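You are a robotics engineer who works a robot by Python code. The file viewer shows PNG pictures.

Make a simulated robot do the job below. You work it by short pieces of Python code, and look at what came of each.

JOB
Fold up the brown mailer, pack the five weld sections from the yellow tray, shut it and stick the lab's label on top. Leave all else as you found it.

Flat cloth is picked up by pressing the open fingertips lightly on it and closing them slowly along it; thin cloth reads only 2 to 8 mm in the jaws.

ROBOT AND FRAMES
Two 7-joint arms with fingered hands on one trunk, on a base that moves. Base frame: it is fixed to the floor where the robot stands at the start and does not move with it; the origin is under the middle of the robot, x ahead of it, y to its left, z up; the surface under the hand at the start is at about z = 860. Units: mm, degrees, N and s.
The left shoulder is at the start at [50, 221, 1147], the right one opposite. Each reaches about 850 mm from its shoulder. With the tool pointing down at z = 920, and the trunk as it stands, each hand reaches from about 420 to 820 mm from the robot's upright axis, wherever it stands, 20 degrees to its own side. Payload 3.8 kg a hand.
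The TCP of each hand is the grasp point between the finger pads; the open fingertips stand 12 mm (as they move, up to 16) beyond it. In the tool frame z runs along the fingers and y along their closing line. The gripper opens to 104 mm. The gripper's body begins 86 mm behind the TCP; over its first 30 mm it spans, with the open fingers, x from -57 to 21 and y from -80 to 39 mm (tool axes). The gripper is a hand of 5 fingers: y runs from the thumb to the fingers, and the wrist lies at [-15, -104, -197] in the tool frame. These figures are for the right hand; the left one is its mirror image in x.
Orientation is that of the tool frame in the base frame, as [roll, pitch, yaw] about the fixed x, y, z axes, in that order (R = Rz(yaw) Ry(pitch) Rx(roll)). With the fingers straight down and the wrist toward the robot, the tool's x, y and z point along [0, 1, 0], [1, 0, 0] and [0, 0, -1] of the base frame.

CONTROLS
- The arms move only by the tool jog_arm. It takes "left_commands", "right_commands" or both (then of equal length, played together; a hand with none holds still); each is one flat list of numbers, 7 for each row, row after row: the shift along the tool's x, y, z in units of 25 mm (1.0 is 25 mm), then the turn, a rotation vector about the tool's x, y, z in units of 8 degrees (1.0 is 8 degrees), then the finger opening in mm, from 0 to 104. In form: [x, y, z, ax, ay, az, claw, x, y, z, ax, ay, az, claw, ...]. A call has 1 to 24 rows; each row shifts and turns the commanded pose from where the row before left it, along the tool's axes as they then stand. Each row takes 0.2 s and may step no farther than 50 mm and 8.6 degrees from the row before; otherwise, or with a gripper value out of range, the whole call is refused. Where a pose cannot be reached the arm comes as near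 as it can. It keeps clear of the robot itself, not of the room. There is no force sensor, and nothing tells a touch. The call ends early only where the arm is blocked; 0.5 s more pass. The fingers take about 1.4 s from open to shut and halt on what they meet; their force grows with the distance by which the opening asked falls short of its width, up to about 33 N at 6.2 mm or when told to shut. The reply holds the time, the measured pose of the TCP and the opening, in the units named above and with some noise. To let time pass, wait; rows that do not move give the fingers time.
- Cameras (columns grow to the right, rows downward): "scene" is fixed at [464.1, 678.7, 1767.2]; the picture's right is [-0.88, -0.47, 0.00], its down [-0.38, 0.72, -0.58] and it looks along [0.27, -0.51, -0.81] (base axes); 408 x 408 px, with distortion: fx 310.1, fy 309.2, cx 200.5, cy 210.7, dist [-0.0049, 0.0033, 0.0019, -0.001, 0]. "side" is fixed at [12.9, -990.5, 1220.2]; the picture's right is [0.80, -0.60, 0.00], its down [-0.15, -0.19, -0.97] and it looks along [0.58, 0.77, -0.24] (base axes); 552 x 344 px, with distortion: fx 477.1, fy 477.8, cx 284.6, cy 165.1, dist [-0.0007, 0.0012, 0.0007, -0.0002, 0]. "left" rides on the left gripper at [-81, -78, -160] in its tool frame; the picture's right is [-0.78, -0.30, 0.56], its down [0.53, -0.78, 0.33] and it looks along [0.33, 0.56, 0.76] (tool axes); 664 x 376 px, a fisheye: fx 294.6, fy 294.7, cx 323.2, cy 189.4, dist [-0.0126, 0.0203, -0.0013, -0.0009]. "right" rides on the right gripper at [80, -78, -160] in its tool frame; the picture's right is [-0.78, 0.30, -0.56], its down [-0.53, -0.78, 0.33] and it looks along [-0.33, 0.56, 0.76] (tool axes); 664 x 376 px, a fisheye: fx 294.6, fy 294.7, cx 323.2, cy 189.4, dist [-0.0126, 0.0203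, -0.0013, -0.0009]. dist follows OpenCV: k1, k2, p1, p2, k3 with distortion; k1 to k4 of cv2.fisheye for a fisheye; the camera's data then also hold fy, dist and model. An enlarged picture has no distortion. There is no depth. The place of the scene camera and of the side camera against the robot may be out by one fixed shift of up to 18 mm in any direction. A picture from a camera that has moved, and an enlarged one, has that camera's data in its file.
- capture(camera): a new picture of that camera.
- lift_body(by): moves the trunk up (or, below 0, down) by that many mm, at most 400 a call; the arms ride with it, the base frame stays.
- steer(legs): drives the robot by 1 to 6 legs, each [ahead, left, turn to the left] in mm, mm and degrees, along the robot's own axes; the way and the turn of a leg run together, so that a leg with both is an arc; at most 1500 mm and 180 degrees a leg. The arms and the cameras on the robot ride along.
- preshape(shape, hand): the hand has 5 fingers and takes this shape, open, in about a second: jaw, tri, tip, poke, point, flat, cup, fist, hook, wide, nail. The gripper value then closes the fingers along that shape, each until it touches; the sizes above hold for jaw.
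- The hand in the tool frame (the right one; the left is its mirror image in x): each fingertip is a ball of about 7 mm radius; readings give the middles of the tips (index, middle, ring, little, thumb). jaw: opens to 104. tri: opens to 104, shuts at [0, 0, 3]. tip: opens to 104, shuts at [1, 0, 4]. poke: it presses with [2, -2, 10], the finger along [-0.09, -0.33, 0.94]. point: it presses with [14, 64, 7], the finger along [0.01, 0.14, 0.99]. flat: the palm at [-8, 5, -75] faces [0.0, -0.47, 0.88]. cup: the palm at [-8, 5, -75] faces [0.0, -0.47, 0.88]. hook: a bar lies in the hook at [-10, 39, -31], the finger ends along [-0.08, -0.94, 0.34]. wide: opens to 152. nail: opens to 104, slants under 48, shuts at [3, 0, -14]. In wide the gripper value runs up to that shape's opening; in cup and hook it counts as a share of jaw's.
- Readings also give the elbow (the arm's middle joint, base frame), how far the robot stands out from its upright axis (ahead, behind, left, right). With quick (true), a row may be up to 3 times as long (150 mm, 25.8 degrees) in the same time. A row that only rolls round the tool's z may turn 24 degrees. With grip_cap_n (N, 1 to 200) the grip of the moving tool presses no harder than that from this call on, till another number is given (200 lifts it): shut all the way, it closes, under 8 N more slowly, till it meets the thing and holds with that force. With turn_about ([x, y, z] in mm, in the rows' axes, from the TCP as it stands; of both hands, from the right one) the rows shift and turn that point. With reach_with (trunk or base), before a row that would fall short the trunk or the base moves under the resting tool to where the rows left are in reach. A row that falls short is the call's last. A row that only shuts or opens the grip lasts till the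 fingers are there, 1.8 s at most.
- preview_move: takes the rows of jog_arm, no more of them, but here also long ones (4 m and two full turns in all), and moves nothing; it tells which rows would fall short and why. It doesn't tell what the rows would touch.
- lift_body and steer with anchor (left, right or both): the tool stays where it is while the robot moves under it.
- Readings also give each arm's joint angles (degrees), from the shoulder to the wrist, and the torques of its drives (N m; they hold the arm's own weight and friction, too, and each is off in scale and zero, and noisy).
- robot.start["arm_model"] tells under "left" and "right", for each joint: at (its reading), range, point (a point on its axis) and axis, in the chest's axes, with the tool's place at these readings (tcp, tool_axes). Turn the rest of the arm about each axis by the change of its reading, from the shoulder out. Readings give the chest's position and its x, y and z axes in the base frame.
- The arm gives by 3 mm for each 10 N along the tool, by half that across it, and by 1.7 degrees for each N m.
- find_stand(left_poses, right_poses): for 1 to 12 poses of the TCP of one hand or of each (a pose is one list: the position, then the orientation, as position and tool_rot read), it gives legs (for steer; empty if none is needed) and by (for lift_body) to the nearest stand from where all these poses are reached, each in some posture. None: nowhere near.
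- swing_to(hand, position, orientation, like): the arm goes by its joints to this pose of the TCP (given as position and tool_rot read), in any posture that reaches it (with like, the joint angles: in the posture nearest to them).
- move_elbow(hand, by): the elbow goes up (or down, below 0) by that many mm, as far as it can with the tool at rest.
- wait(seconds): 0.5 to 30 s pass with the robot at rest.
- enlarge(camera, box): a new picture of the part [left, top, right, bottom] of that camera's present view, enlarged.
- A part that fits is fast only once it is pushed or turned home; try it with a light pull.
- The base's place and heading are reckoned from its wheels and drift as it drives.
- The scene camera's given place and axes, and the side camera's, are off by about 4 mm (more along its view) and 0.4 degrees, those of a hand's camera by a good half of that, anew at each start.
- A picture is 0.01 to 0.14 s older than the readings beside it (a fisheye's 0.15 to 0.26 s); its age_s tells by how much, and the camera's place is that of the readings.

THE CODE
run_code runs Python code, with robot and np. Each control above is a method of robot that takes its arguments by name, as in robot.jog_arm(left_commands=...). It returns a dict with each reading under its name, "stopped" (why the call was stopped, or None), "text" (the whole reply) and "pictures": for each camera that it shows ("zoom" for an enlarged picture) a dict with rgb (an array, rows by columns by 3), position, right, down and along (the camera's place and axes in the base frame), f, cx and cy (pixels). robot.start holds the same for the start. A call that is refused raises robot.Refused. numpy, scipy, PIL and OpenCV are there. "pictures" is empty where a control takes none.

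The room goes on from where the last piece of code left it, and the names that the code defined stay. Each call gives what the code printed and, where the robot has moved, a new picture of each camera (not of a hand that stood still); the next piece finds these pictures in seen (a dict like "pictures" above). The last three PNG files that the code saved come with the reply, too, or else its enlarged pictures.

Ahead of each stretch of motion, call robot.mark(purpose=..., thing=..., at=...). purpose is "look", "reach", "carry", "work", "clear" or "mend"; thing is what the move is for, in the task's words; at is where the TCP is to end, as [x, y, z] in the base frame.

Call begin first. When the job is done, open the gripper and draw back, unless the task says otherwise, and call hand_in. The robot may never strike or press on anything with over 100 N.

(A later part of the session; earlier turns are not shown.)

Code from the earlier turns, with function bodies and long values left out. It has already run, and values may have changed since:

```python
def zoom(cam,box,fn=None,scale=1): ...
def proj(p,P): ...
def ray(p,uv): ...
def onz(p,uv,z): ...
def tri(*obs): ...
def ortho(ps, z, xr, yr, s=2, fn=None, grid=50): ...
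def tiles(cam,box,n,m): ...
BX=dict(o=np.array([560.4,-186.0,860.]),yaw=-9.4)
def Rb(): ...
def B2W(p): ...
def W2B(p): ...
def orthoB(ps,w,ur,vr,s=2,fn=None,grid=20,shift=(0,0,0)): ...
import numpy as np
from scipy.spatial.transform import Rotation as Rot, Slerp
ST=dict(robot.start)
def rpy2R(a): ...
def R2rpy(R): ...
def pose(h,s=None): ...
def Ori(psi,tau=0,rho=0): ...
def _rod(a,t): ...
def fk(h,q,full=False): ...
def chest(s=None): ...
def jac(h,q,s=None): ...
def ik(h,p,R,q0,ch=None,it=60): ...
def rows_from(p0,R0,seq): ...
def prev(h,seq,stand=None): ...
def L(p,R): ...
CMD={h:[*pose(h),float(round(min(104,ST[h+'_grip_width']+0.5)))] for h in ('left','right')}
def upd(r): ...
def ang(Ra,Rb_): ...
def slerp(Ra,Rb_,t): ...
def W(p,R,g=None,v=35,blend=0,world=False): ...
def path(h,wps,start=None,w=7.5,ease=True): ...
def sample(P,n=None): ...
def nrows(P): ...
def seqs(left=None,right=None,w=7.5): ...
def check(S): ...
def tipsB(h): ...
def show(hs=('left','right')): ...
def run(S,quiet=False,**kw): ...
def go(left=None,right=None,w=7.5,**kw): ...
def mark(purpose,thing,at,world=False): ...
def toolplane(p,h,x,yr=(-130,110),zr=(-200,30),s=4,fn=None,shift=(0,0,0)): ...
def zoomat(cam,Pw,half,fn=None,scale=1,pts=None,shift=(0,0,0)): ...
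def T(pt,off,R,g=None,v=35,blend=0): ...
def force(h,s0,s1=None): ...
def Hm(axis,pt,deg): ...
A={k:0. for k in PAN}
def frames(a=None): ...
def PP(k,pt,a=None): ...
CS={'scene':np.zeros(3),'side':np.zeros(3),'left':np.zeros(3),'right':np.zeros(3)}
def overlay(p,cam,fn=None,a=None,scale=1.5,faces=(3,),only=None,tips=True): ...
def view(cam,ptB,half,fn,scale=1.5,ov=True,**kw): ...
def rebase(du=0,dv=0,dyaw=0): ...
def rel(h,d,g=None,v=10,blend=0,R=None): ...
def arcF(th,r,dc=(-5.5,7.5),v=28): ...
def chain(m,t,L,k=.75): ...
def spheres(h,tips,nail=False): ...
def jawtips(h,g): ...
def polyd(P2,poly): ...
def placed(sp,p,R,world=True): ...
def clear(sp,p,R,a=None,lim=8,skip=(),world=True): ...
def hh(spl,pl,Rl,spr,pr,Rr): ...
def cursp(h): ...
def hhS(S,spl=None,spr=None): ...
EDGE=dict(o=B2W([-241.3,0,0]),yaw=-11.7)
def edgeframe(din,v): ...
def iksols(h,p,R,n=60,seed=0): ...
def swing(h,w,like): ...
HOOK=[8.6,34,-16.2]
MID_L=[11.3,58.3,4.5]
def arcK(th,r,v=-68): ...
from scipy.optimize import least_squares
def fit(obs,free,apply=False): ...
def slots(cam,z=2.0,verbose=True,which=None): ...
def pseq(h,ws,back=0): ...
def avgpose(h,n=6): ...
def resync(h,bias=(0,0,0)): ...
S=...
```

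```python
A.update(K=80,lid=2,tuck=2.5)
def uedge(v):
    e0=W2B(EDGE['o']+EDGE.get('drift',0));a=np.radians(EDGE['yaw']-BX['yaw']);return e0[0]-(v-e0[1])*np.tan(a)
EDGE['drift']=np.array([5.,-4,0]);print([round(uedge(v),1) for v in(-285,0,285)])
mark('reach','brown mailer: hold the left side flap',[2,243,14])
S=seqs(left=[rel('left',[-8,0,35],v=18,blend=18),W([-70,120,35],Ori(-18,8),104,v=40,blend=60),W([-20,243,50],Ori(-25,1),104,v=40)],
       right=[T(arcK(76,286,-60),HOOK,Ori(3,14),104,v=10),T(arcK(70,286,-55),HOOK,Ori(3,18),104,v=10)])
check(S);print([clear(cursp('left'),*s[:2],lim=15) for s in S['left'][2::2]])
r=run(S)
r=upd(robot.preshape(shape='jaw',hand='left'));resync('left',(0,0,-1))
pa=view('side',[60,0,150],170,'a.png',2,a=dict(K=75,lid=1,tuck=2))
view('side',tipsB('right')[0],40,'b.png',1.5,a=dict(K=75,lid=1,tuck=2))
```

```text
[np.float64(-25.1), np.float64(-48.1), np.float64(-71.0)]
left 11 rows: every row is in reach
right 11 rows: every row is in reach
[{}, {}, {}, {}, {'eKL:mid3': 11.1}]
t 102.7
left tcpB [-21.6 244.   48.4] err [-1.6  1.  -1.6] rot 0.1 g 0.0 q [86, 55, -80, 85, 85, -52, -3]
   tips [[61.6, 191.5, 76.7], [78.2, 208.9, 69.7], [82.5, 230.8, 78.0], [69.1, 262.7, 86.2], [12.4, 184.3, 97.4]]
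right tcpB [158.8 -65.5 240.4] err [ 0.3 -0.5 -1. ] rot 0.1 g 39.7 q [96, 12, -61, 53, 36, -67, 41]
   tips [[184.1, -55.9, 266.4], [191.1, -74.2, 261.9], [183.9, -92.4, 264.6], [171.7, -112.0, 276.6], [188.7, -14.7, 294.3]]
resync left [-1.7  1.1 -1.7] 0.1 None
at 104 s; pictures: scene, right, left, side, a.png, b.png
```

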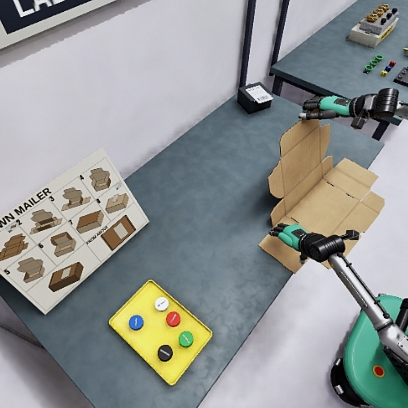

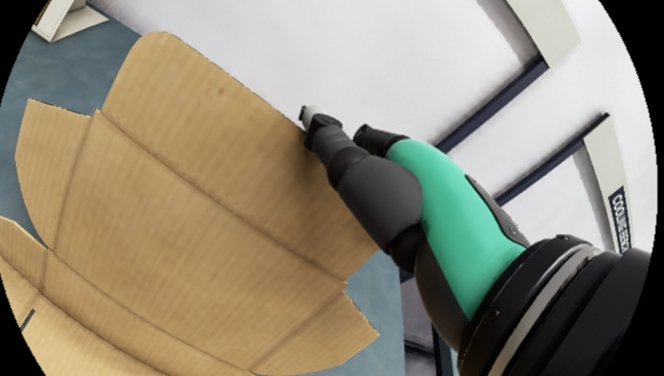

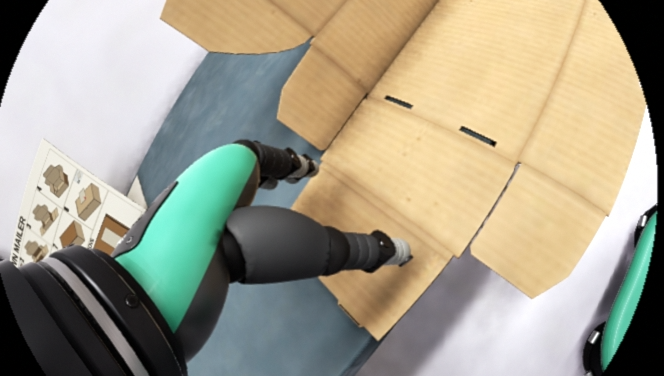

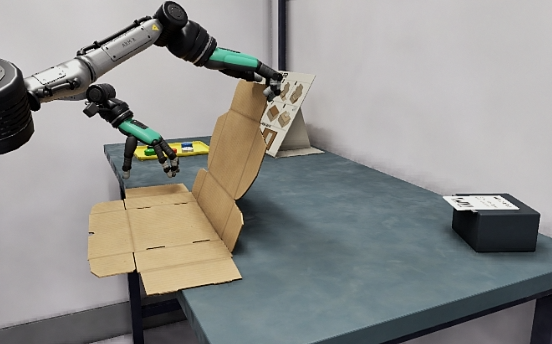

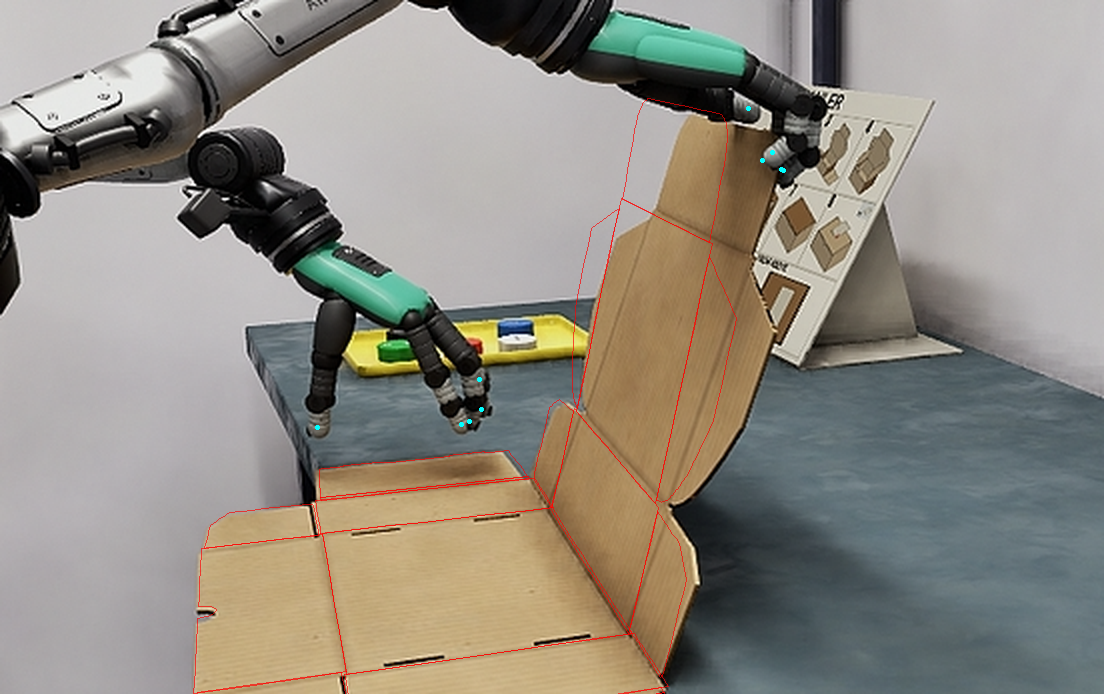

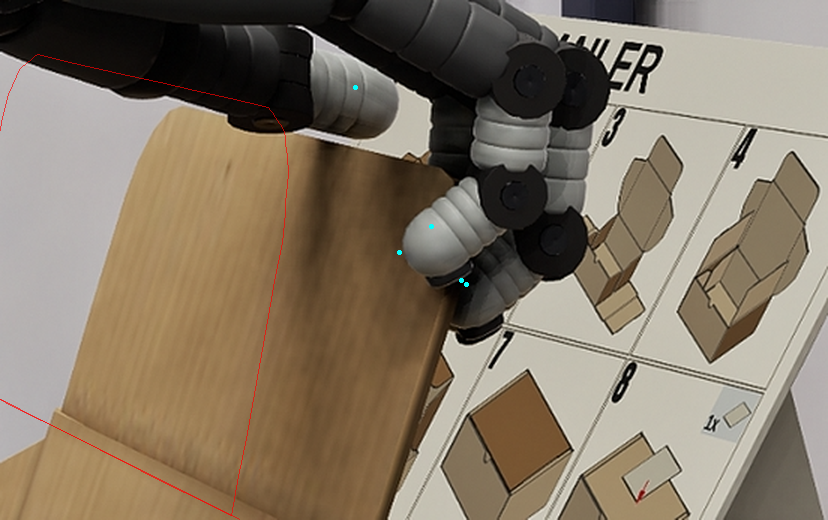

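```python
aa=dict(K=69,lid=1,tuck=2.5)
p1=view('side',[115,-130,90],55,'a.png',2,a=aa,tips=False,faces=(3,))
p2=view('side',[160,-110,230],50,'b.png',2,a=aa,tips=False,faces=(3,))
p3=view('scene',tipsB('right')[0]+[-10,0,-10],25,'c.png',2,a=aa,faces=(3,))
```

```text
at 104 s; pictures: a.png, b.png, c.png
```

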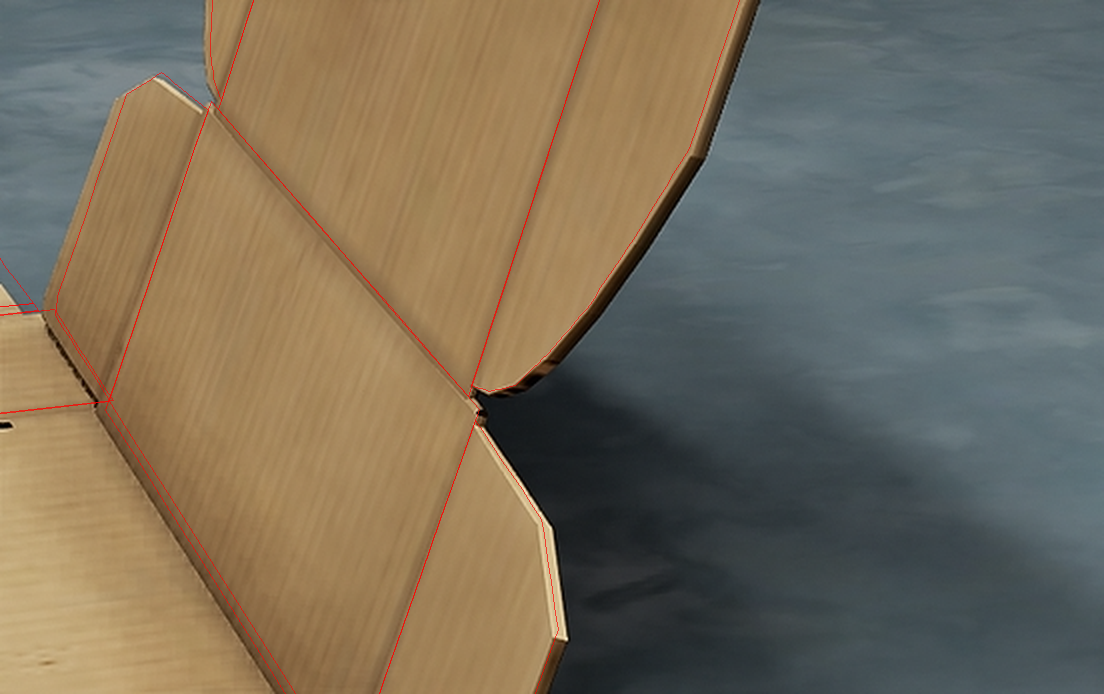

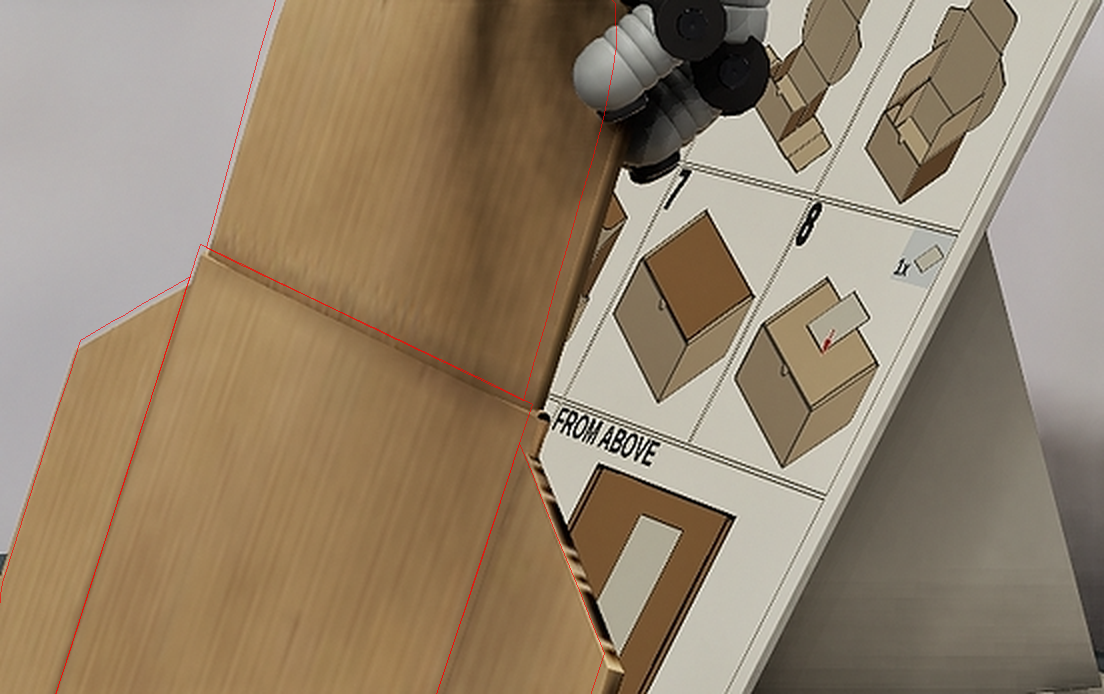

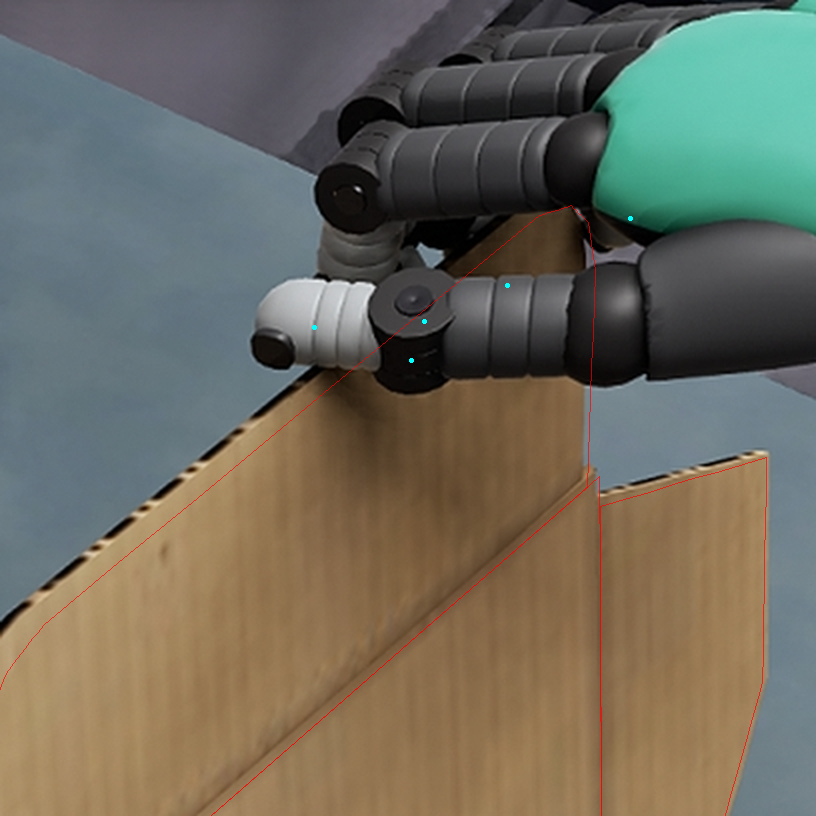

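```python
A.update(K=68,lid=1,tuck=1.5)
for psi,tau in((3,25),(3,15),(3,5),(-12,15),(-12,25)):
    ws=[T(arcK(th,283,-62),HOOK,Ori(3+(psi-3)*f,t*(1-f)+tau*f)) for th,f,t in((85,0,14),(100,0,14),(115,0,20),(130,.2,24),(140,.4,25),(150,.7,25),(160,1,25),(168,1,25),(174,1,25))]
    print(psi,tau,pseq('right',ws)[:160])
wl=T([60,231,4],MID_L,Ori(-25,0),104,v=6)
spl=spheres('left',jawtips('left',104))
for K in(90,110,130,150,165): print(K,clear(spl,wl['p'],wl['R'],a=dict(K=K,lid=11,tuck=5),lim=20,skip=('iL','tL','oL')))
```

```text
3 25 every row is in reach
3 15 every row is in reach
3 5 every row is in reach
-12 15 every row is in reach
-12 25 every row is in reach
90 {'z0:mid3': -2.5}
110 {'z0:mid3': -2.5}
130 {'eKL:idx1': 17.9, 'eKL:idx2': 17.0, 'eKL:idx3': 17.1, 'z0:mid3': -2.5}
150 {'eKL:idx2': 14.9, 'eKL:idx3': 14.0, 'z0:mid3': -2.5}
165 {'eKL:idx2': 17.4, 'eKL:idx3': 13.1, 'z0:mid3': -2.5}
at 104 s; pictures: scene, side
```

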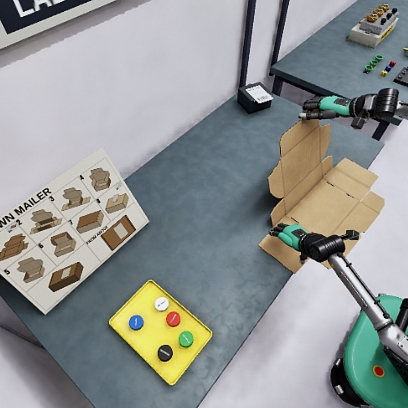

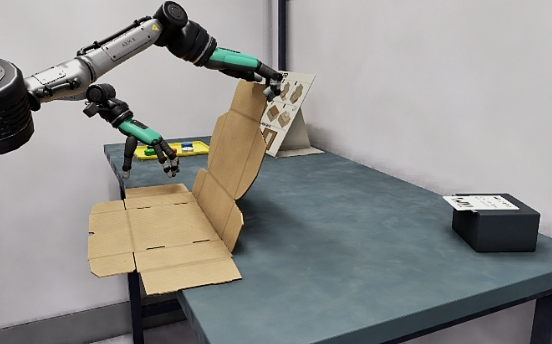

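```python
r=go(left=[T([60,231,16],MID_L,Ori(-25,1),104,v=14,blend=4),T([60,231,3.5],MID_L,Ori(-25,1),104,v=5)])
mark('work','brown mailer: back wall',arcK(172,281,-62))
S=seqs(right=[T(arcK(th,rr,-62),HOOK,Ori(3,t),104,v=26) for th,t,rr in((78,16,284),(88,14,283),(100,14,283),(110,18,283),(120,21,282),(130,22,282),(140,21,281),(150,19,281))])
check(S);r=run(S);show(['left'])
for cam in('left','side','scene'): slots(cam)
pa=view('side',[-60,0,80],190,'a.png',2,a=dict(K=142,lid=11,tuck=5))
```

```text
t 105.5
left tcpB [  3.7 245.2  12. ] err [ 1.3 -0.3  5. ] rot 0.9 g 103.2 q [82, 49, -79, 76, 85, -48, -8]
   tips [[54.7, 214.8, 10.9], [61.8, 230.2, 11.3], [69.3, 245.6, 14.1], [73.6, 261.6, 34.0], [-50.2, 271.1, 9.2]]
right 17 rows: every row is in reach
t 110.0
right tcpB [-185.   -70.9  121.8] err [ 1.   1.1 -1.2] rot 0.2 g 39.8 q [73, 38, -72, 141, 20, -108, 83]
   tips [[-160.2, -61.4, 148.3], [-152.9, -78.6, 143.1], [-159.1, -99.1, 147.1], [-172.7, -117.6, 158.1], [-156.0, -20.2, 176.4]]
left tcpB [  5.5 245.7  12.1] err [3.2 0.3 5.1] rot 0.9 g 95.9 q [82, 49, -80, 76, 85, -47, -8]
   tips [[56.4, 215.2, 11.0], [63.7, 230.4, 9.9], [71.1, 246.0, 14.2], [75.4, 262.0, 34.1], [-45.8, 270.1, 8.2]]
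left {}
side {(42, -116.9): (np.float64(-1.0), np.float64(0.0)), (-42, -116.9): (np.float64(-0.3), np.float64(-0.6))}
scene {}
at 111 s; pictures: scene, right, left, side, a.png
```

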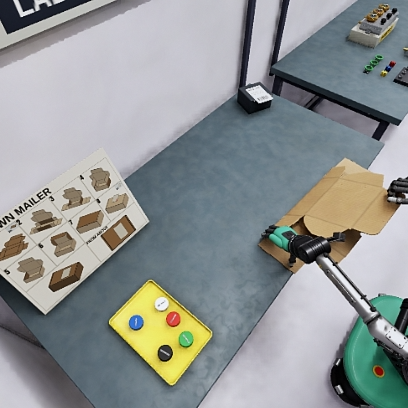

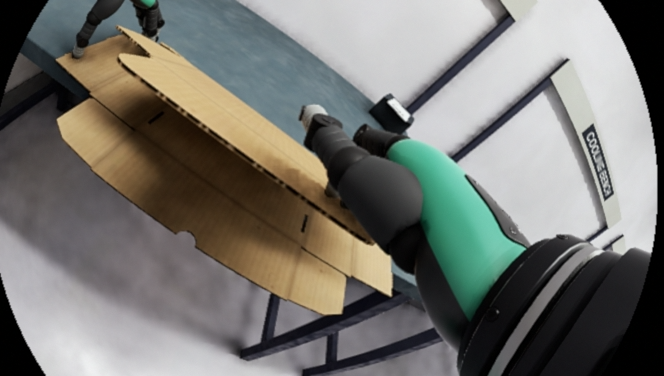

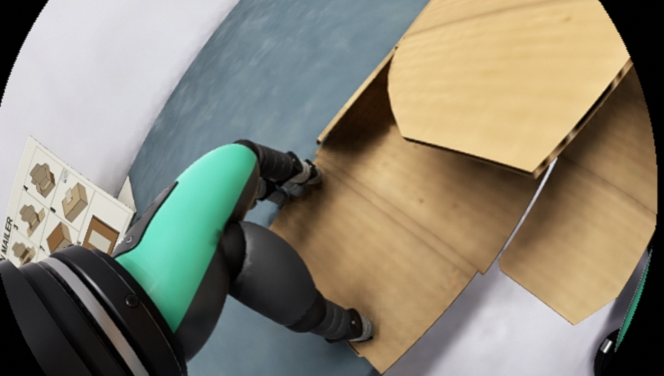

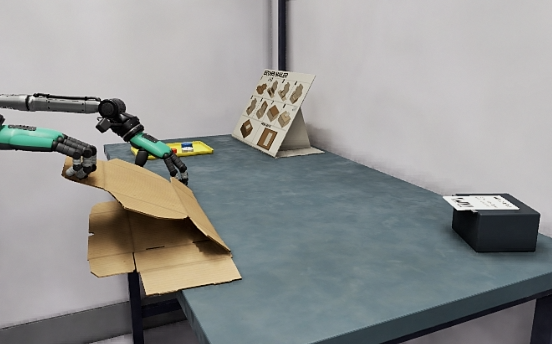

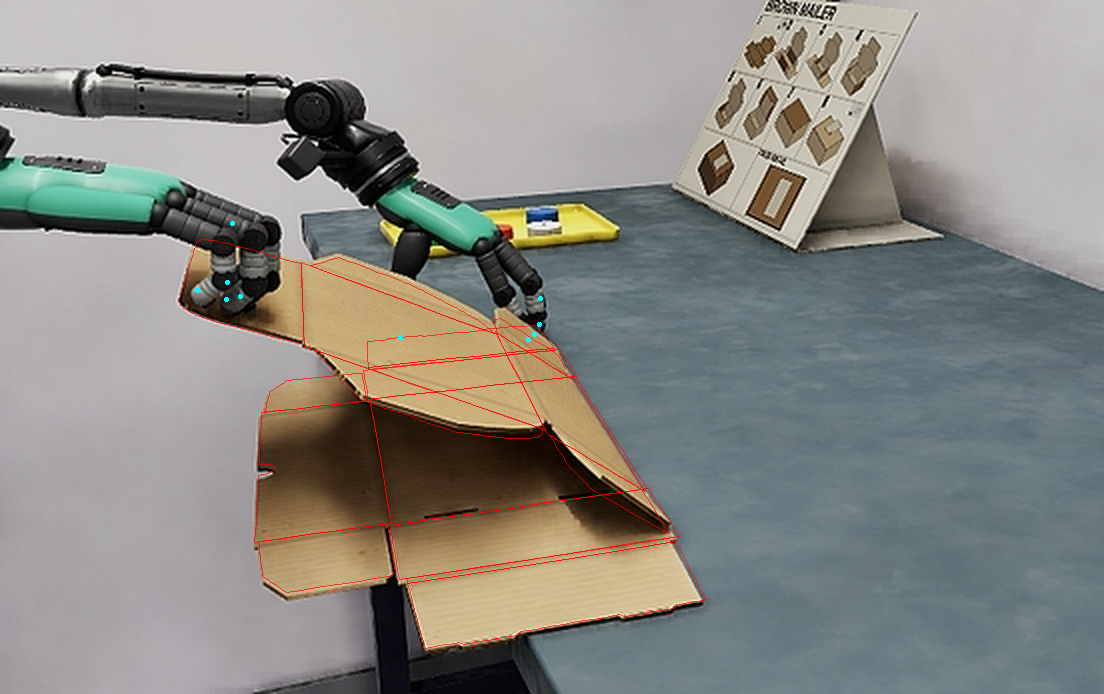

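```python
def onlid(K,l,s,off=15.0,v=-55):
    a,b=np.radians(K),np.radians(K+l)
    return [79.5+77.2*np.cos(a)+s*np.cos(b)+off*np.sin(b),v,1.5+77.2*np.sin(a)+s*np.sin(b)-off*np.cos(b)]
print(np.round(onlid(138,16,204,11.5),1),W2B(CMD['right'][0]+CMD['right'][1]@HOOK).round(1))
PL=[(141,16,180,13,14,-60),(145,15,155,14,11,-57),(151,13,125,14.5,8,-54),(158,11,90,15,6,-52),(164,9,58,15.5,5,-50),(167,8,42,15.5,5,-50)]
ws=[T(onlid(K,l,s,o,v),HOOK,Ori(3,t),104,v=20) for K,l,s,o,t,v in PL]
spr=cursp('right')
HK=spheres('right',[[8.6,34,-16.2],[-9.9,39.1,-9.6],[-28.1,33.1,-13.2],[-47.3,24,-28.3],[48.9,48.5,-42.9]])
for w,(K,l,*_) in zip(ws,PL): print(clear(HK,w['p'],w['R'],a=dict(K=K,lid=l,tuck=2),lim=6))
mark('work','brown mailer: back wall',W2B(ws[-1]['p']))
S=seqs(right=ws);check(S);r=run(S)
pa=view('side',[-40,0,50],140,'a.png',2,a=dict(K=167,lid=8,tuck=2))
```

```text
[-156.2  -55.   152.9] [-159.6  -62.   149.4]
{'tuck:idx3': 5.4, 'tuck:mid3': 3.3, 'tuck:ring3': 3.1}
{'lid:idx3': 5.5, 'lid:mid3': 2.8, 'lid:ring3': 3.1, 'tuck:idx3': 5.5, 'tuck:mid3': 5.7, 'tuck:ring3': 3.3}
{'lid:idx3': 6.0, 'lid:mid3': 2.3, 'lid:ring3': 3.4}
{'lid:mid3': 1.9, 'lid:ring3': 3.7}
{'lid:mid3': 1.7, 'lid:ring3': 4.1}
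{'lid:mid3': 1.5, 'lid:ring3': 4.1}
right 9 rows: every row is in reach
t 113.0
right tcpB [-67.2 -60.4  23.5] err [ 1.  -0.1  4.6] rot 0.8 g 39.3 q [70, 34, -72, 109, 28, -84, 72]
   tips [[-36.9, -50.7, 43.4], [-33.3, -69.9, 37.2], [-36.2, -88.4, 42.5], [-47.0, -106.7, 56.6], [-26.4, -9.3, 69.3]]
at 113 s; pictures: scene, right, side, a.png
```

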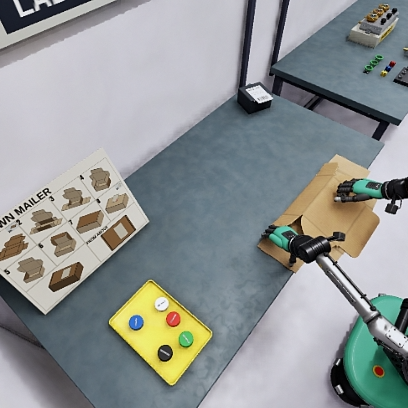

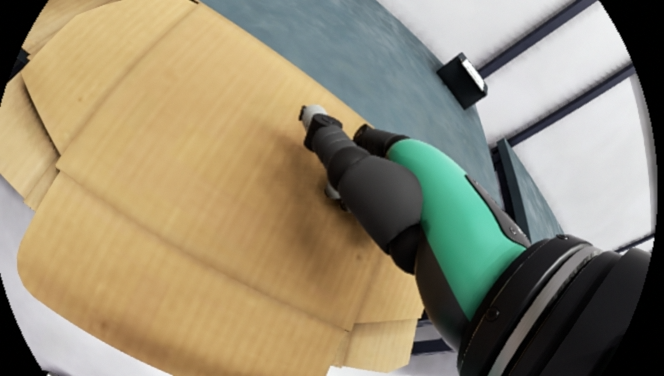

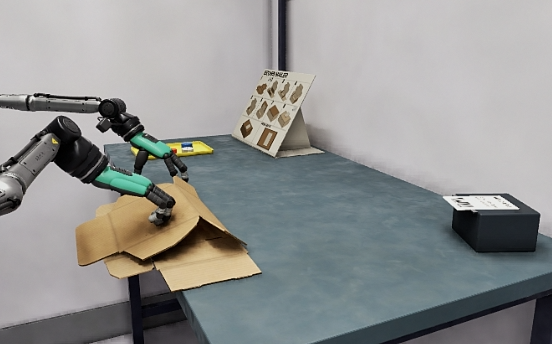

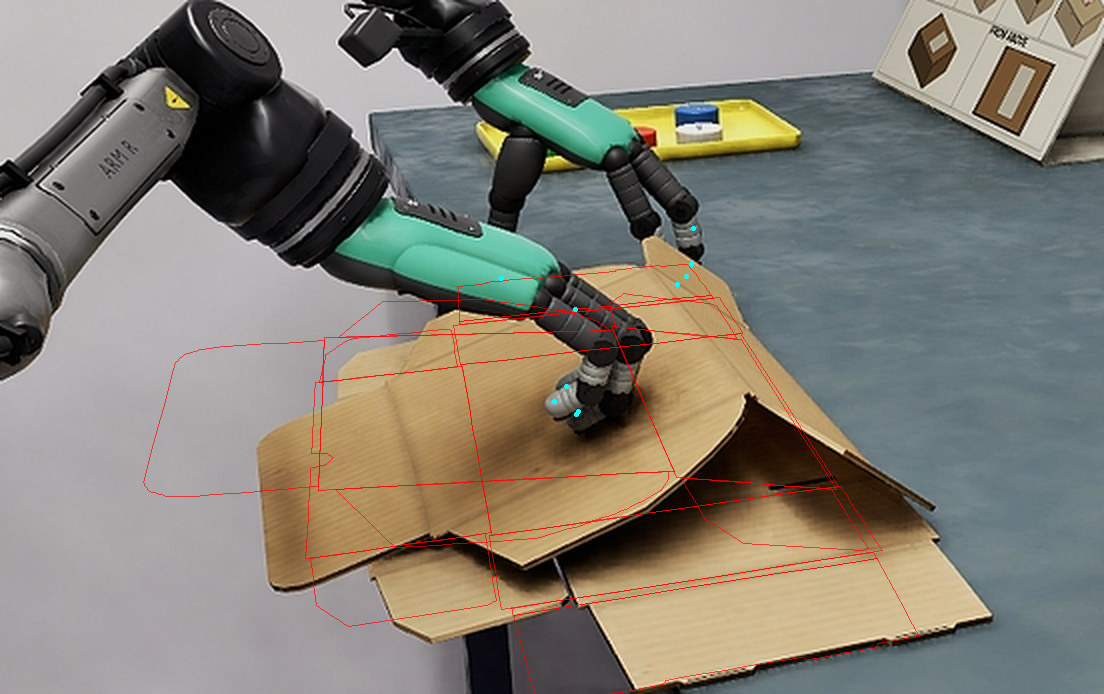

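```python
ob=[(pa,'side',(991,617),2,'base',(73.7,-284.6,3)),(pa,'side',(936,539),2,'base',(80.5,-201.2,3)),(pa,'side',(578,603),2,'base',(-80.5,-201.2,3)),(pa,'side',(433,639),2,'base',(-139.5,-195,3)),
    (pa,'side',(748,396),2,'K',(156.7,-116,0)),(pa,'side',(850,451),2,'K',(139.5,-195,0)),(pa,'side',(934,504),2,'K',(86,-195,0)),(pa,'side',(525,567),2,'lid',(280.5,-181,0)),(pa,'side',(430,535),2,'lid',(311,-112.5,0)),(pa,'side',(274,586),2,'tuck',(379,-97,0))]
A.update(K=138,lid=60,tuck=0)
o=fit(ob,['du','dv','dyaw','K','lid','tuck'],apply=True)
pa=view('side',[-40,0,50],140,'a.png',2)
pb=view('scene',[-40,0,20],90,'b.png',2.5)
overlay(robot.capture(camera='right')['pictures']['right'],'right','c.png',scale=1.6);show();print([round(uedge(v),1) for v in(-285,0,285)])
```

```text
{'du': 7.1, 'dv': -0.4, 'dyaw': 6.4, 'K': 137.9, 'lid': 59.8, 'tuck': -3.6} res px [12, -6, 3, -7, 1, 3, -5, -8, 6, -9, -12, 11, -10, 17, 3, -3, 2, 1, -2, 1]
{'o': array([ 391.77555366, -114.56402414,  860.        ]), 'yaw': -9.9}
left tcpB [ 25.6 244.7  11.8] err [ 3.  -0.1  4.8] rot 0.4 g 94.4 q [82, 49, -80, 75, 85, -48, -7]
   tips [[73.0, 209.0, 10.1], [83.1, 223.9, 10.1], [90.9, 238.0, 13.3], [97.1, 253.4, 33.2], [-24.0, 273.0, 10.4]]
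right tcpB [-80.5 -51.3  23.5] err [ 0.9 -0.2  4.6] rot 0.8 g 39.3 q [70, 34, -72, 109, 28, -84, 72]
   tips [[-49.4, -45.1, 43.4], [-47.9, -64.6, 37.2], [-52.9, -82.6, 42.5], [-65.6, -99.6, 56.6], [-34.2, -5.1, 69.3]]
[np.float64(-63.9), np.float64(-55.0), np.float64(-46.0)]
at 116 s; pictures: a.png, b.png, c.png
```

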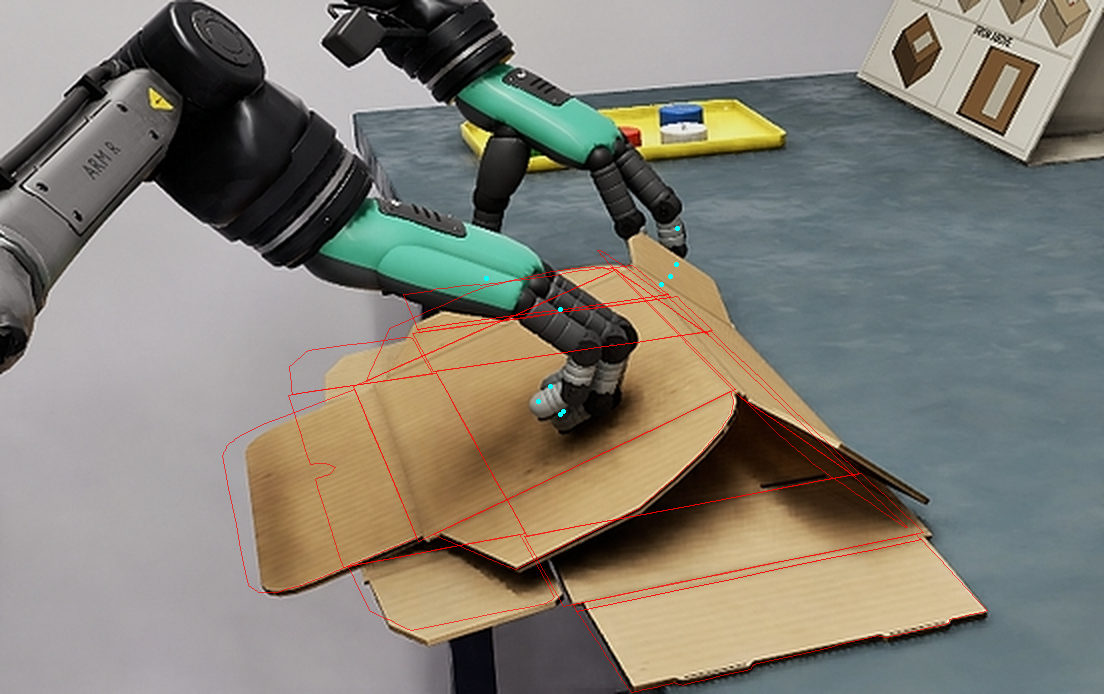

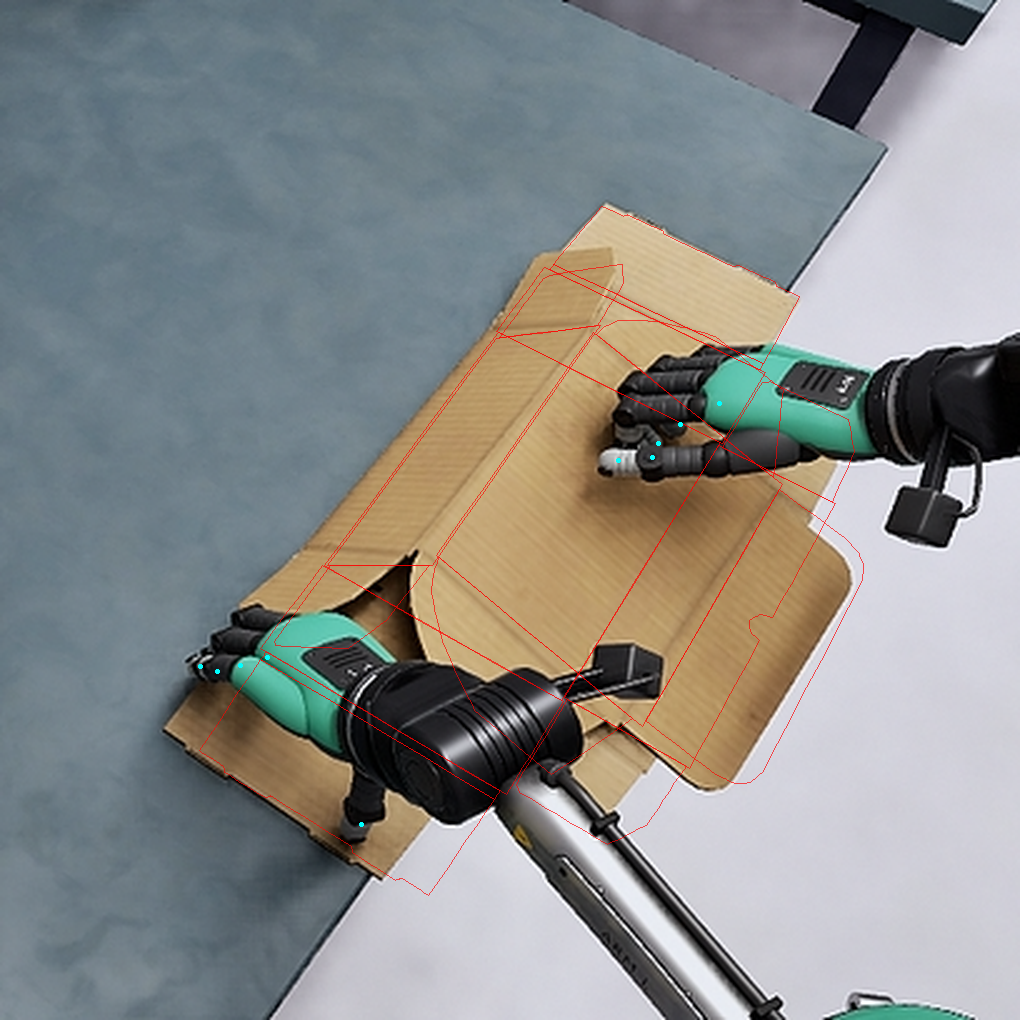

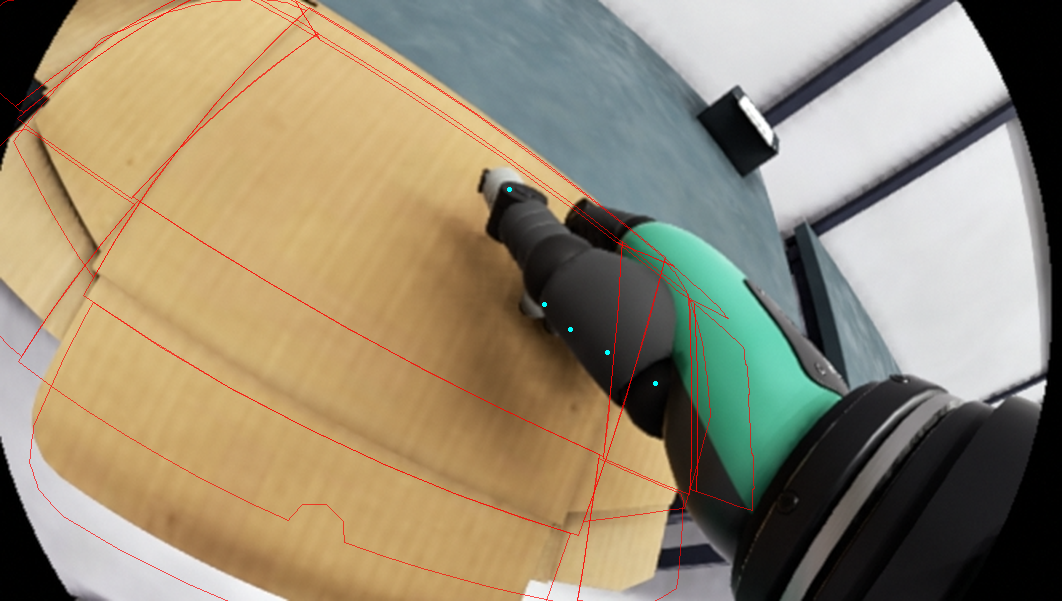

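```python
def fit(obs,free,apply=False,fix=None):
    def res(x):
        a={k:v for k,v in zip(free,x) if k in A};e={**(fix or {}),**{k:v for k,v in zip(free,x) if k not in A}};F=frames(a);out=[]
        Rz=Rot.from_euler('z',e.get('dyaw',0),degrees=True).as_matrix();d=np.array([e.get('du',0),e.get('dv',0),e.get('dz',0)])
        Hp=Hm((0,-1,0),(-55,0,0),e.get('pitch',0))@Hm((1,0,0),(0,0,0),e.get('roll',0))
        for p,cam,uv,s,k,pt in obs:
            X=B2W(Rz@(Hp@F[k]@np.r_[pt,1])[:3]+d)+CS[cam];out+=list((proj(p,X)[0]+.5)*s-uv)
        return out
    r=least_squares(res,[A.get(k,0) for k in free]);o={k:round(float(v),1) for k,v in zip(free,r.x)}
    print(o,'res px',np.round(r.fun).astype(int).tolist())
    if apply:
        A.update({k:v for k,v in o.items() if k in A})
        if any(k in o for k in('du','dv','dyaw')): rebase(o.get('du',0),o.get('dv',0),o.get('dyaw',0))
    return o
ob2=[(pb,'scene',(163,728),2.5,'base',(73.7,284.6,3)),(pb,'scene',(381,878),2.5,'base',(-73.7,284.6,3)),(pb,'scene',(605,204),2.5,'base',(73.7,-284.6,3)),(pb,'scene',(799,297),2.5,'base',(-73.7,-284.6,3)),
     (pb,'scene',(415,552),2.5,'K',(156.7,116,0)),(pb,'scene',(617,727),2.5,'lid',(311,112.5,0))]
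o=fit(ob+ob2,['du','dv','dyaw','pitch','dz','roll','K','lid','tuck','F'],apply=True);print(tipsB('left').round(0),tipsB('right').round(0),[round(uedge(v),1) for v in(-285,0,285)])
```

```text
{'du': 10.7, 'dv': 0.9, 'dyaw': -2.7, 'pitch': 2.0, 'dz': -3.9, 'roll': -0.5, 'K': 140.0, 'lid': 55.9, 'tuck': -3.5, 'F': 0.0} res px [7, -9, 7, -10, 2, 5, -3, -5, 9, -5, -15, 13, -6, 14, -2, -3, 4, 1, 4, -2, 3, -1, 2, 3, 3, -1, 1, 7, -2, -2, 0, -1]
{'o': array([ 402.47095964, -115.51706712,  860.        ]), 'yaw': -12.600000000000001}
[[ 52. 211.  10.]
 [ 62. 226.  10.]
 [ 69. 241.  13.]
 [ 74. 256.  33.]
 [-47. 270.  10.]] [[ -58.  -49.   43.]
 [ -55.  -68.   37.]
 [ -60.  -86.   43.]
 [ -72. -104.   57.]
 [ -45.   -8.   69.]] [np.float64(-61.1), np.float64(-65.6), np.float64(-70.1)]
at 116 s; pictures: none, as the robot has not moved
```

```python
A.update(F=0,tuck=0)
def onwall(K,r,v=-48,off=9.5):
    a=np.radians(K);return [79.5+r*np.cos(a)+off*np.sin(a),v,1.5+r*np.sin(a)-off*np.cos(a)]
HOOKM=[-9.9,39.1,-9.6]
ws=[T([-55,-66,86],HOOKM,Ori(1,5),104,v=16,blend=15),T([20,-64,72],HOOKM,Ori(0,2),104,v=18,blend=6)]+[T(onwall(K,rr,-62),HOOKM,Ori(0,0),104,v=9) for K,rr in((134,66),(142,60),(151,57),(160,55),(167,54))]
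mark('mend','brown mailer: back wall',W2B(ws[-1]['p']))
S=seqs(right=ws);check(S);r=run(S);show(['left']);print(ST['right_fingertips'])
pa=view('side',[-40,0,50],140,'a.png',2,a=dict(K=165,lid=20))
pb=view('scene',[-40,0,20],90,'b.png',2.5,a=dict(K=165,lid=20))
```

```text
right 15 rows: every row is in reach
t 119.8
right tcpB [ -3.5 -53.4  33.8] err [ 6.6 -1.3 20.5] rot 3.2 g 38.7 q [76, 24, -70, 85, 34, -77, 60]
   tips [[28.2, -45.2, 52.2], [33.8, -63.1, 48.5], [23.7, -81.9, 55.7], [15.6, -100.4, 66.6], [42.3, -4.1, 76.9]]
left tcpB [  0.6 243.7  12.7] err [ 0.1 -0.5  5.7] rot 0.5 g 93.8 q [82, 49, -80, 75, 85, -48, -8]
   tips [[49.5, 210.0, 11.2], [59.0, 224.4, 10.6], [66.1, 239.8, 14.4], [71.6, 255.4, 34.3], [-47.8, 270.8, 9.3]]
[[8.2, 32.6, -16.7], [-9.6, 38.1, -12.6], [-28.6, 28.5, -20.1], [-47.2, 21.1, -31.2], [49.1, 47.8, -41.1]]
at 120 s; pictures: scene, right, side, a.png, b.png
```

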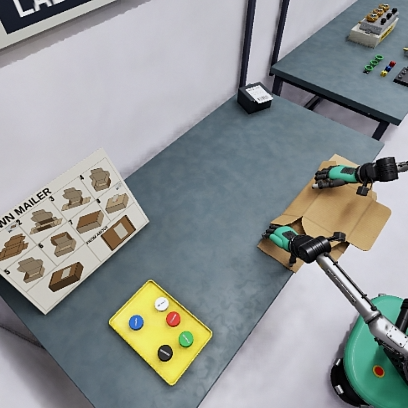

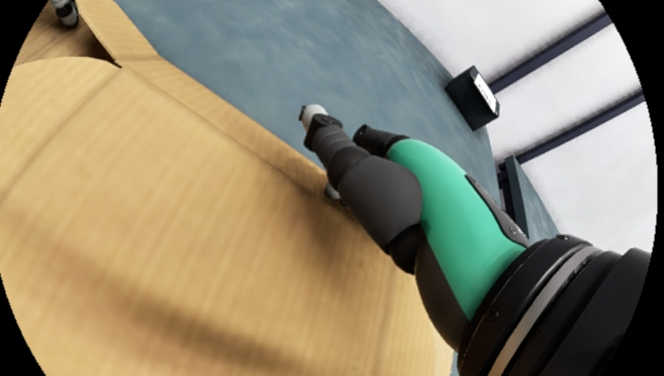

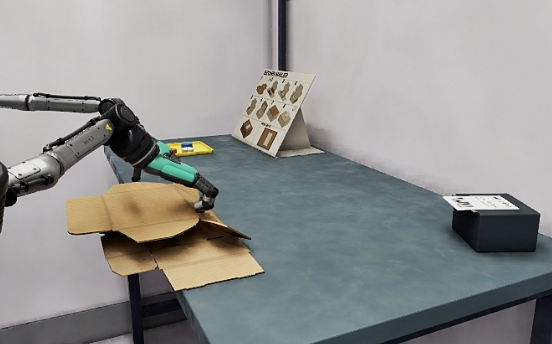

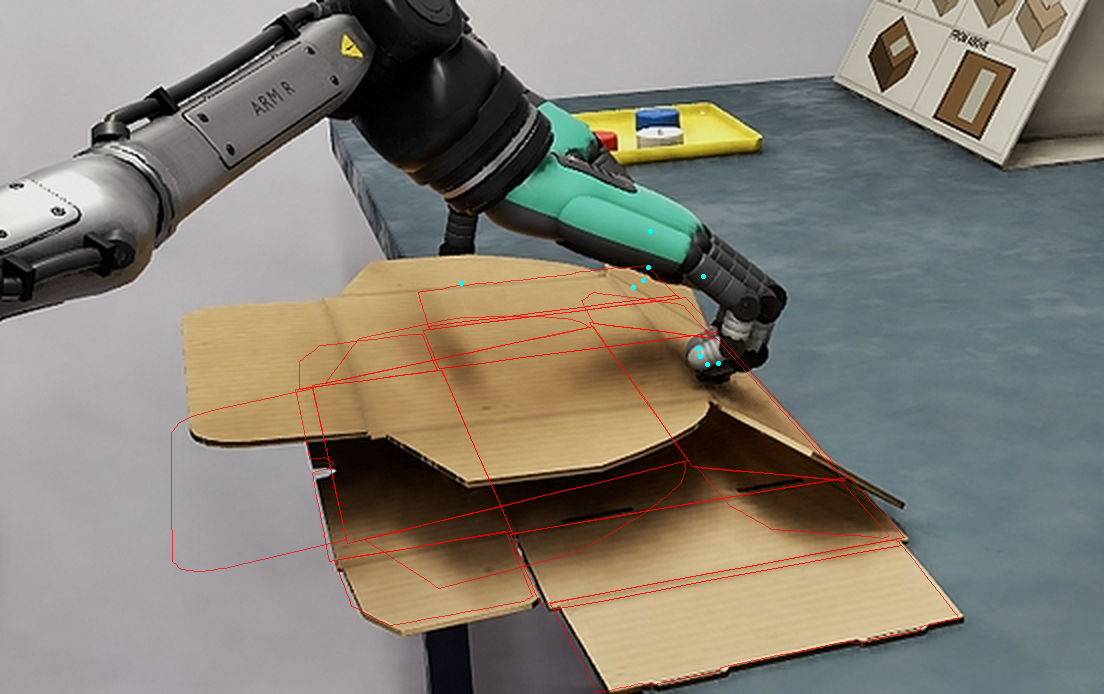

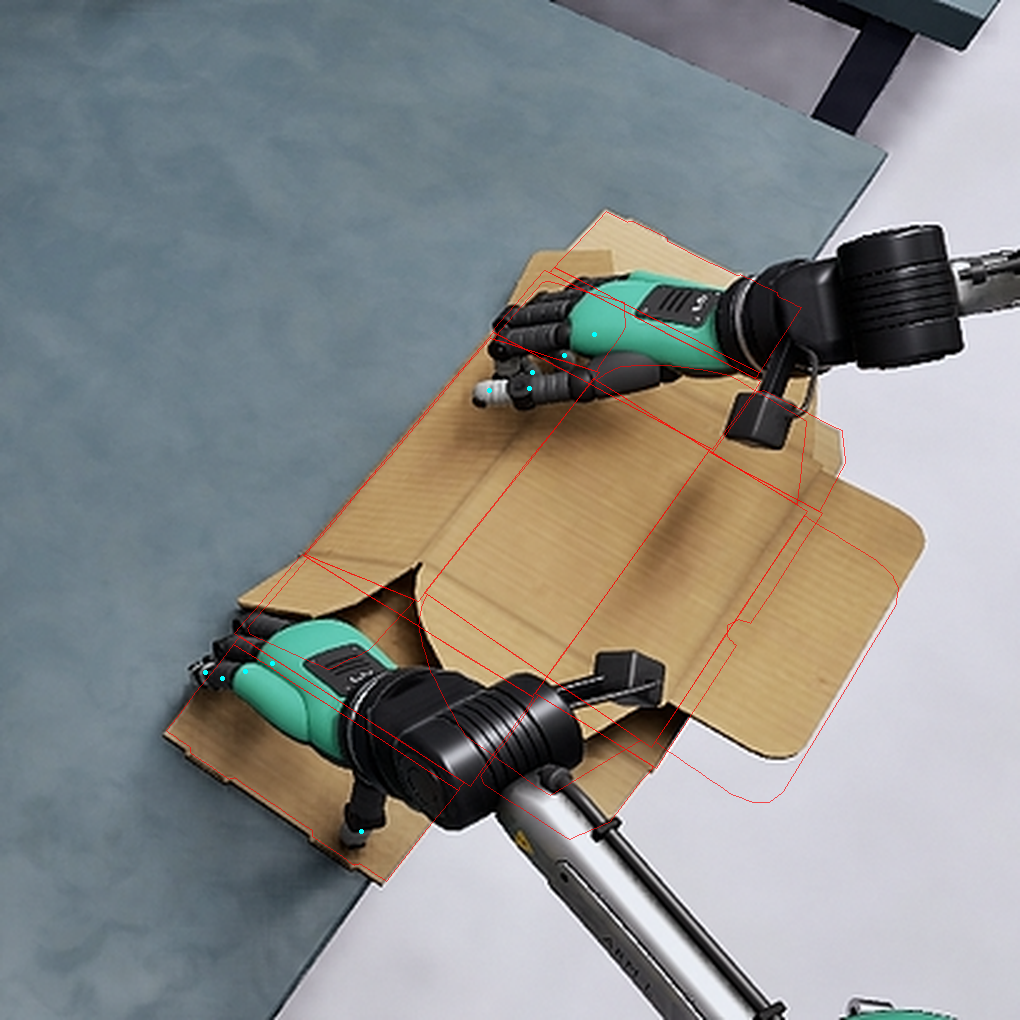

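```python
mark('mend','brown mailer: back wall',W2B(CMD['right'][0])+[0,0,16])
r=go(right=[rel('right',[4,0,16],v=9)]);print(ST['right_fingertips'])
ob=[(pa,'side',(962,617),2,'base',(73.7,-284.6,3)),(pa,'side',(908,541),2,'base',(80.5,-201.2,3)),(pa,'side',(403,631),2,'base',(-139.5,-195,3)),
    (pa,'side',(712,403),2,'K',(156.7,-116,0)),(pa,'side',(813,452),2,'eKR',(139.5,-195,0)),(pa,'side',(903,502),2,'eKR',(86,-195,0)),(pa,'side',(470,483),2,'lid',(280.5,-181,0)),(pa,'side',(372,435),2,'lid',(311,-112.5,0)),
    (pb,'scene',(164,735),2.5,'base',(73.7,284.6,3)),(pb,'scene',(384,882),2.5,'base',(-73.7,284.6,3)),(pb,'scene',(606,210),2.5,'base',(73.7,-284.6,3)),(pb,'scene',(419,566),2.5,'K',(156.7,116,0)),(pb,'scene',(667,703),2.5,'lid',(311,112.5,0))]
o=fit(ob,['du','dv','dyaw','K','lid','eKR'],apply=True)
pa=view('side',[-40,0,50],140,'a.png',2)
pb=view('side',[60,-150,20],35,'b.png',2,ov=False)
```

```text
t 121.4
right tcpB [ -3.6 -52.8  31.3] err [ 2.4 -0.7  2. ] rot 0.9 g 40.0 q [76, 24, -69, 84, 37, -78, 58]
   tips [[28.9, -44.7, 48.3], [29.8, -62.8, 41.5], [30.0, -81.2, 45.8], [16.9, -100.1, 62.8], [43.6, -3.8, 73.1]]
[[8.2, 32.8, -16.5], [-9.9, 33.6, -9.7], [-28.3, 33.9, -14.0], [-47.2, 21.1, -31.2], [49.1, 47.8, -41.1]]
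{'du': 1.0, 'dv': 1.3, 'dyaw': 0.5, 'K': 145.0, 'lid': 32.2, 'eKR': -9.4} res px [4, -2, 1, -6, -7, -7, 5, 1, -2, 1, 2, -1, -6, 1, -3, 2, 3, -1, 4, 2, -5, 1, -5, -4, -2, -7]
{'o': array([ 403.73046262, -114.46651857,  860.        ]), 'yaw': -12.100000000000001}
at 122 s; pictures: scene, side, a.png, b.png
```

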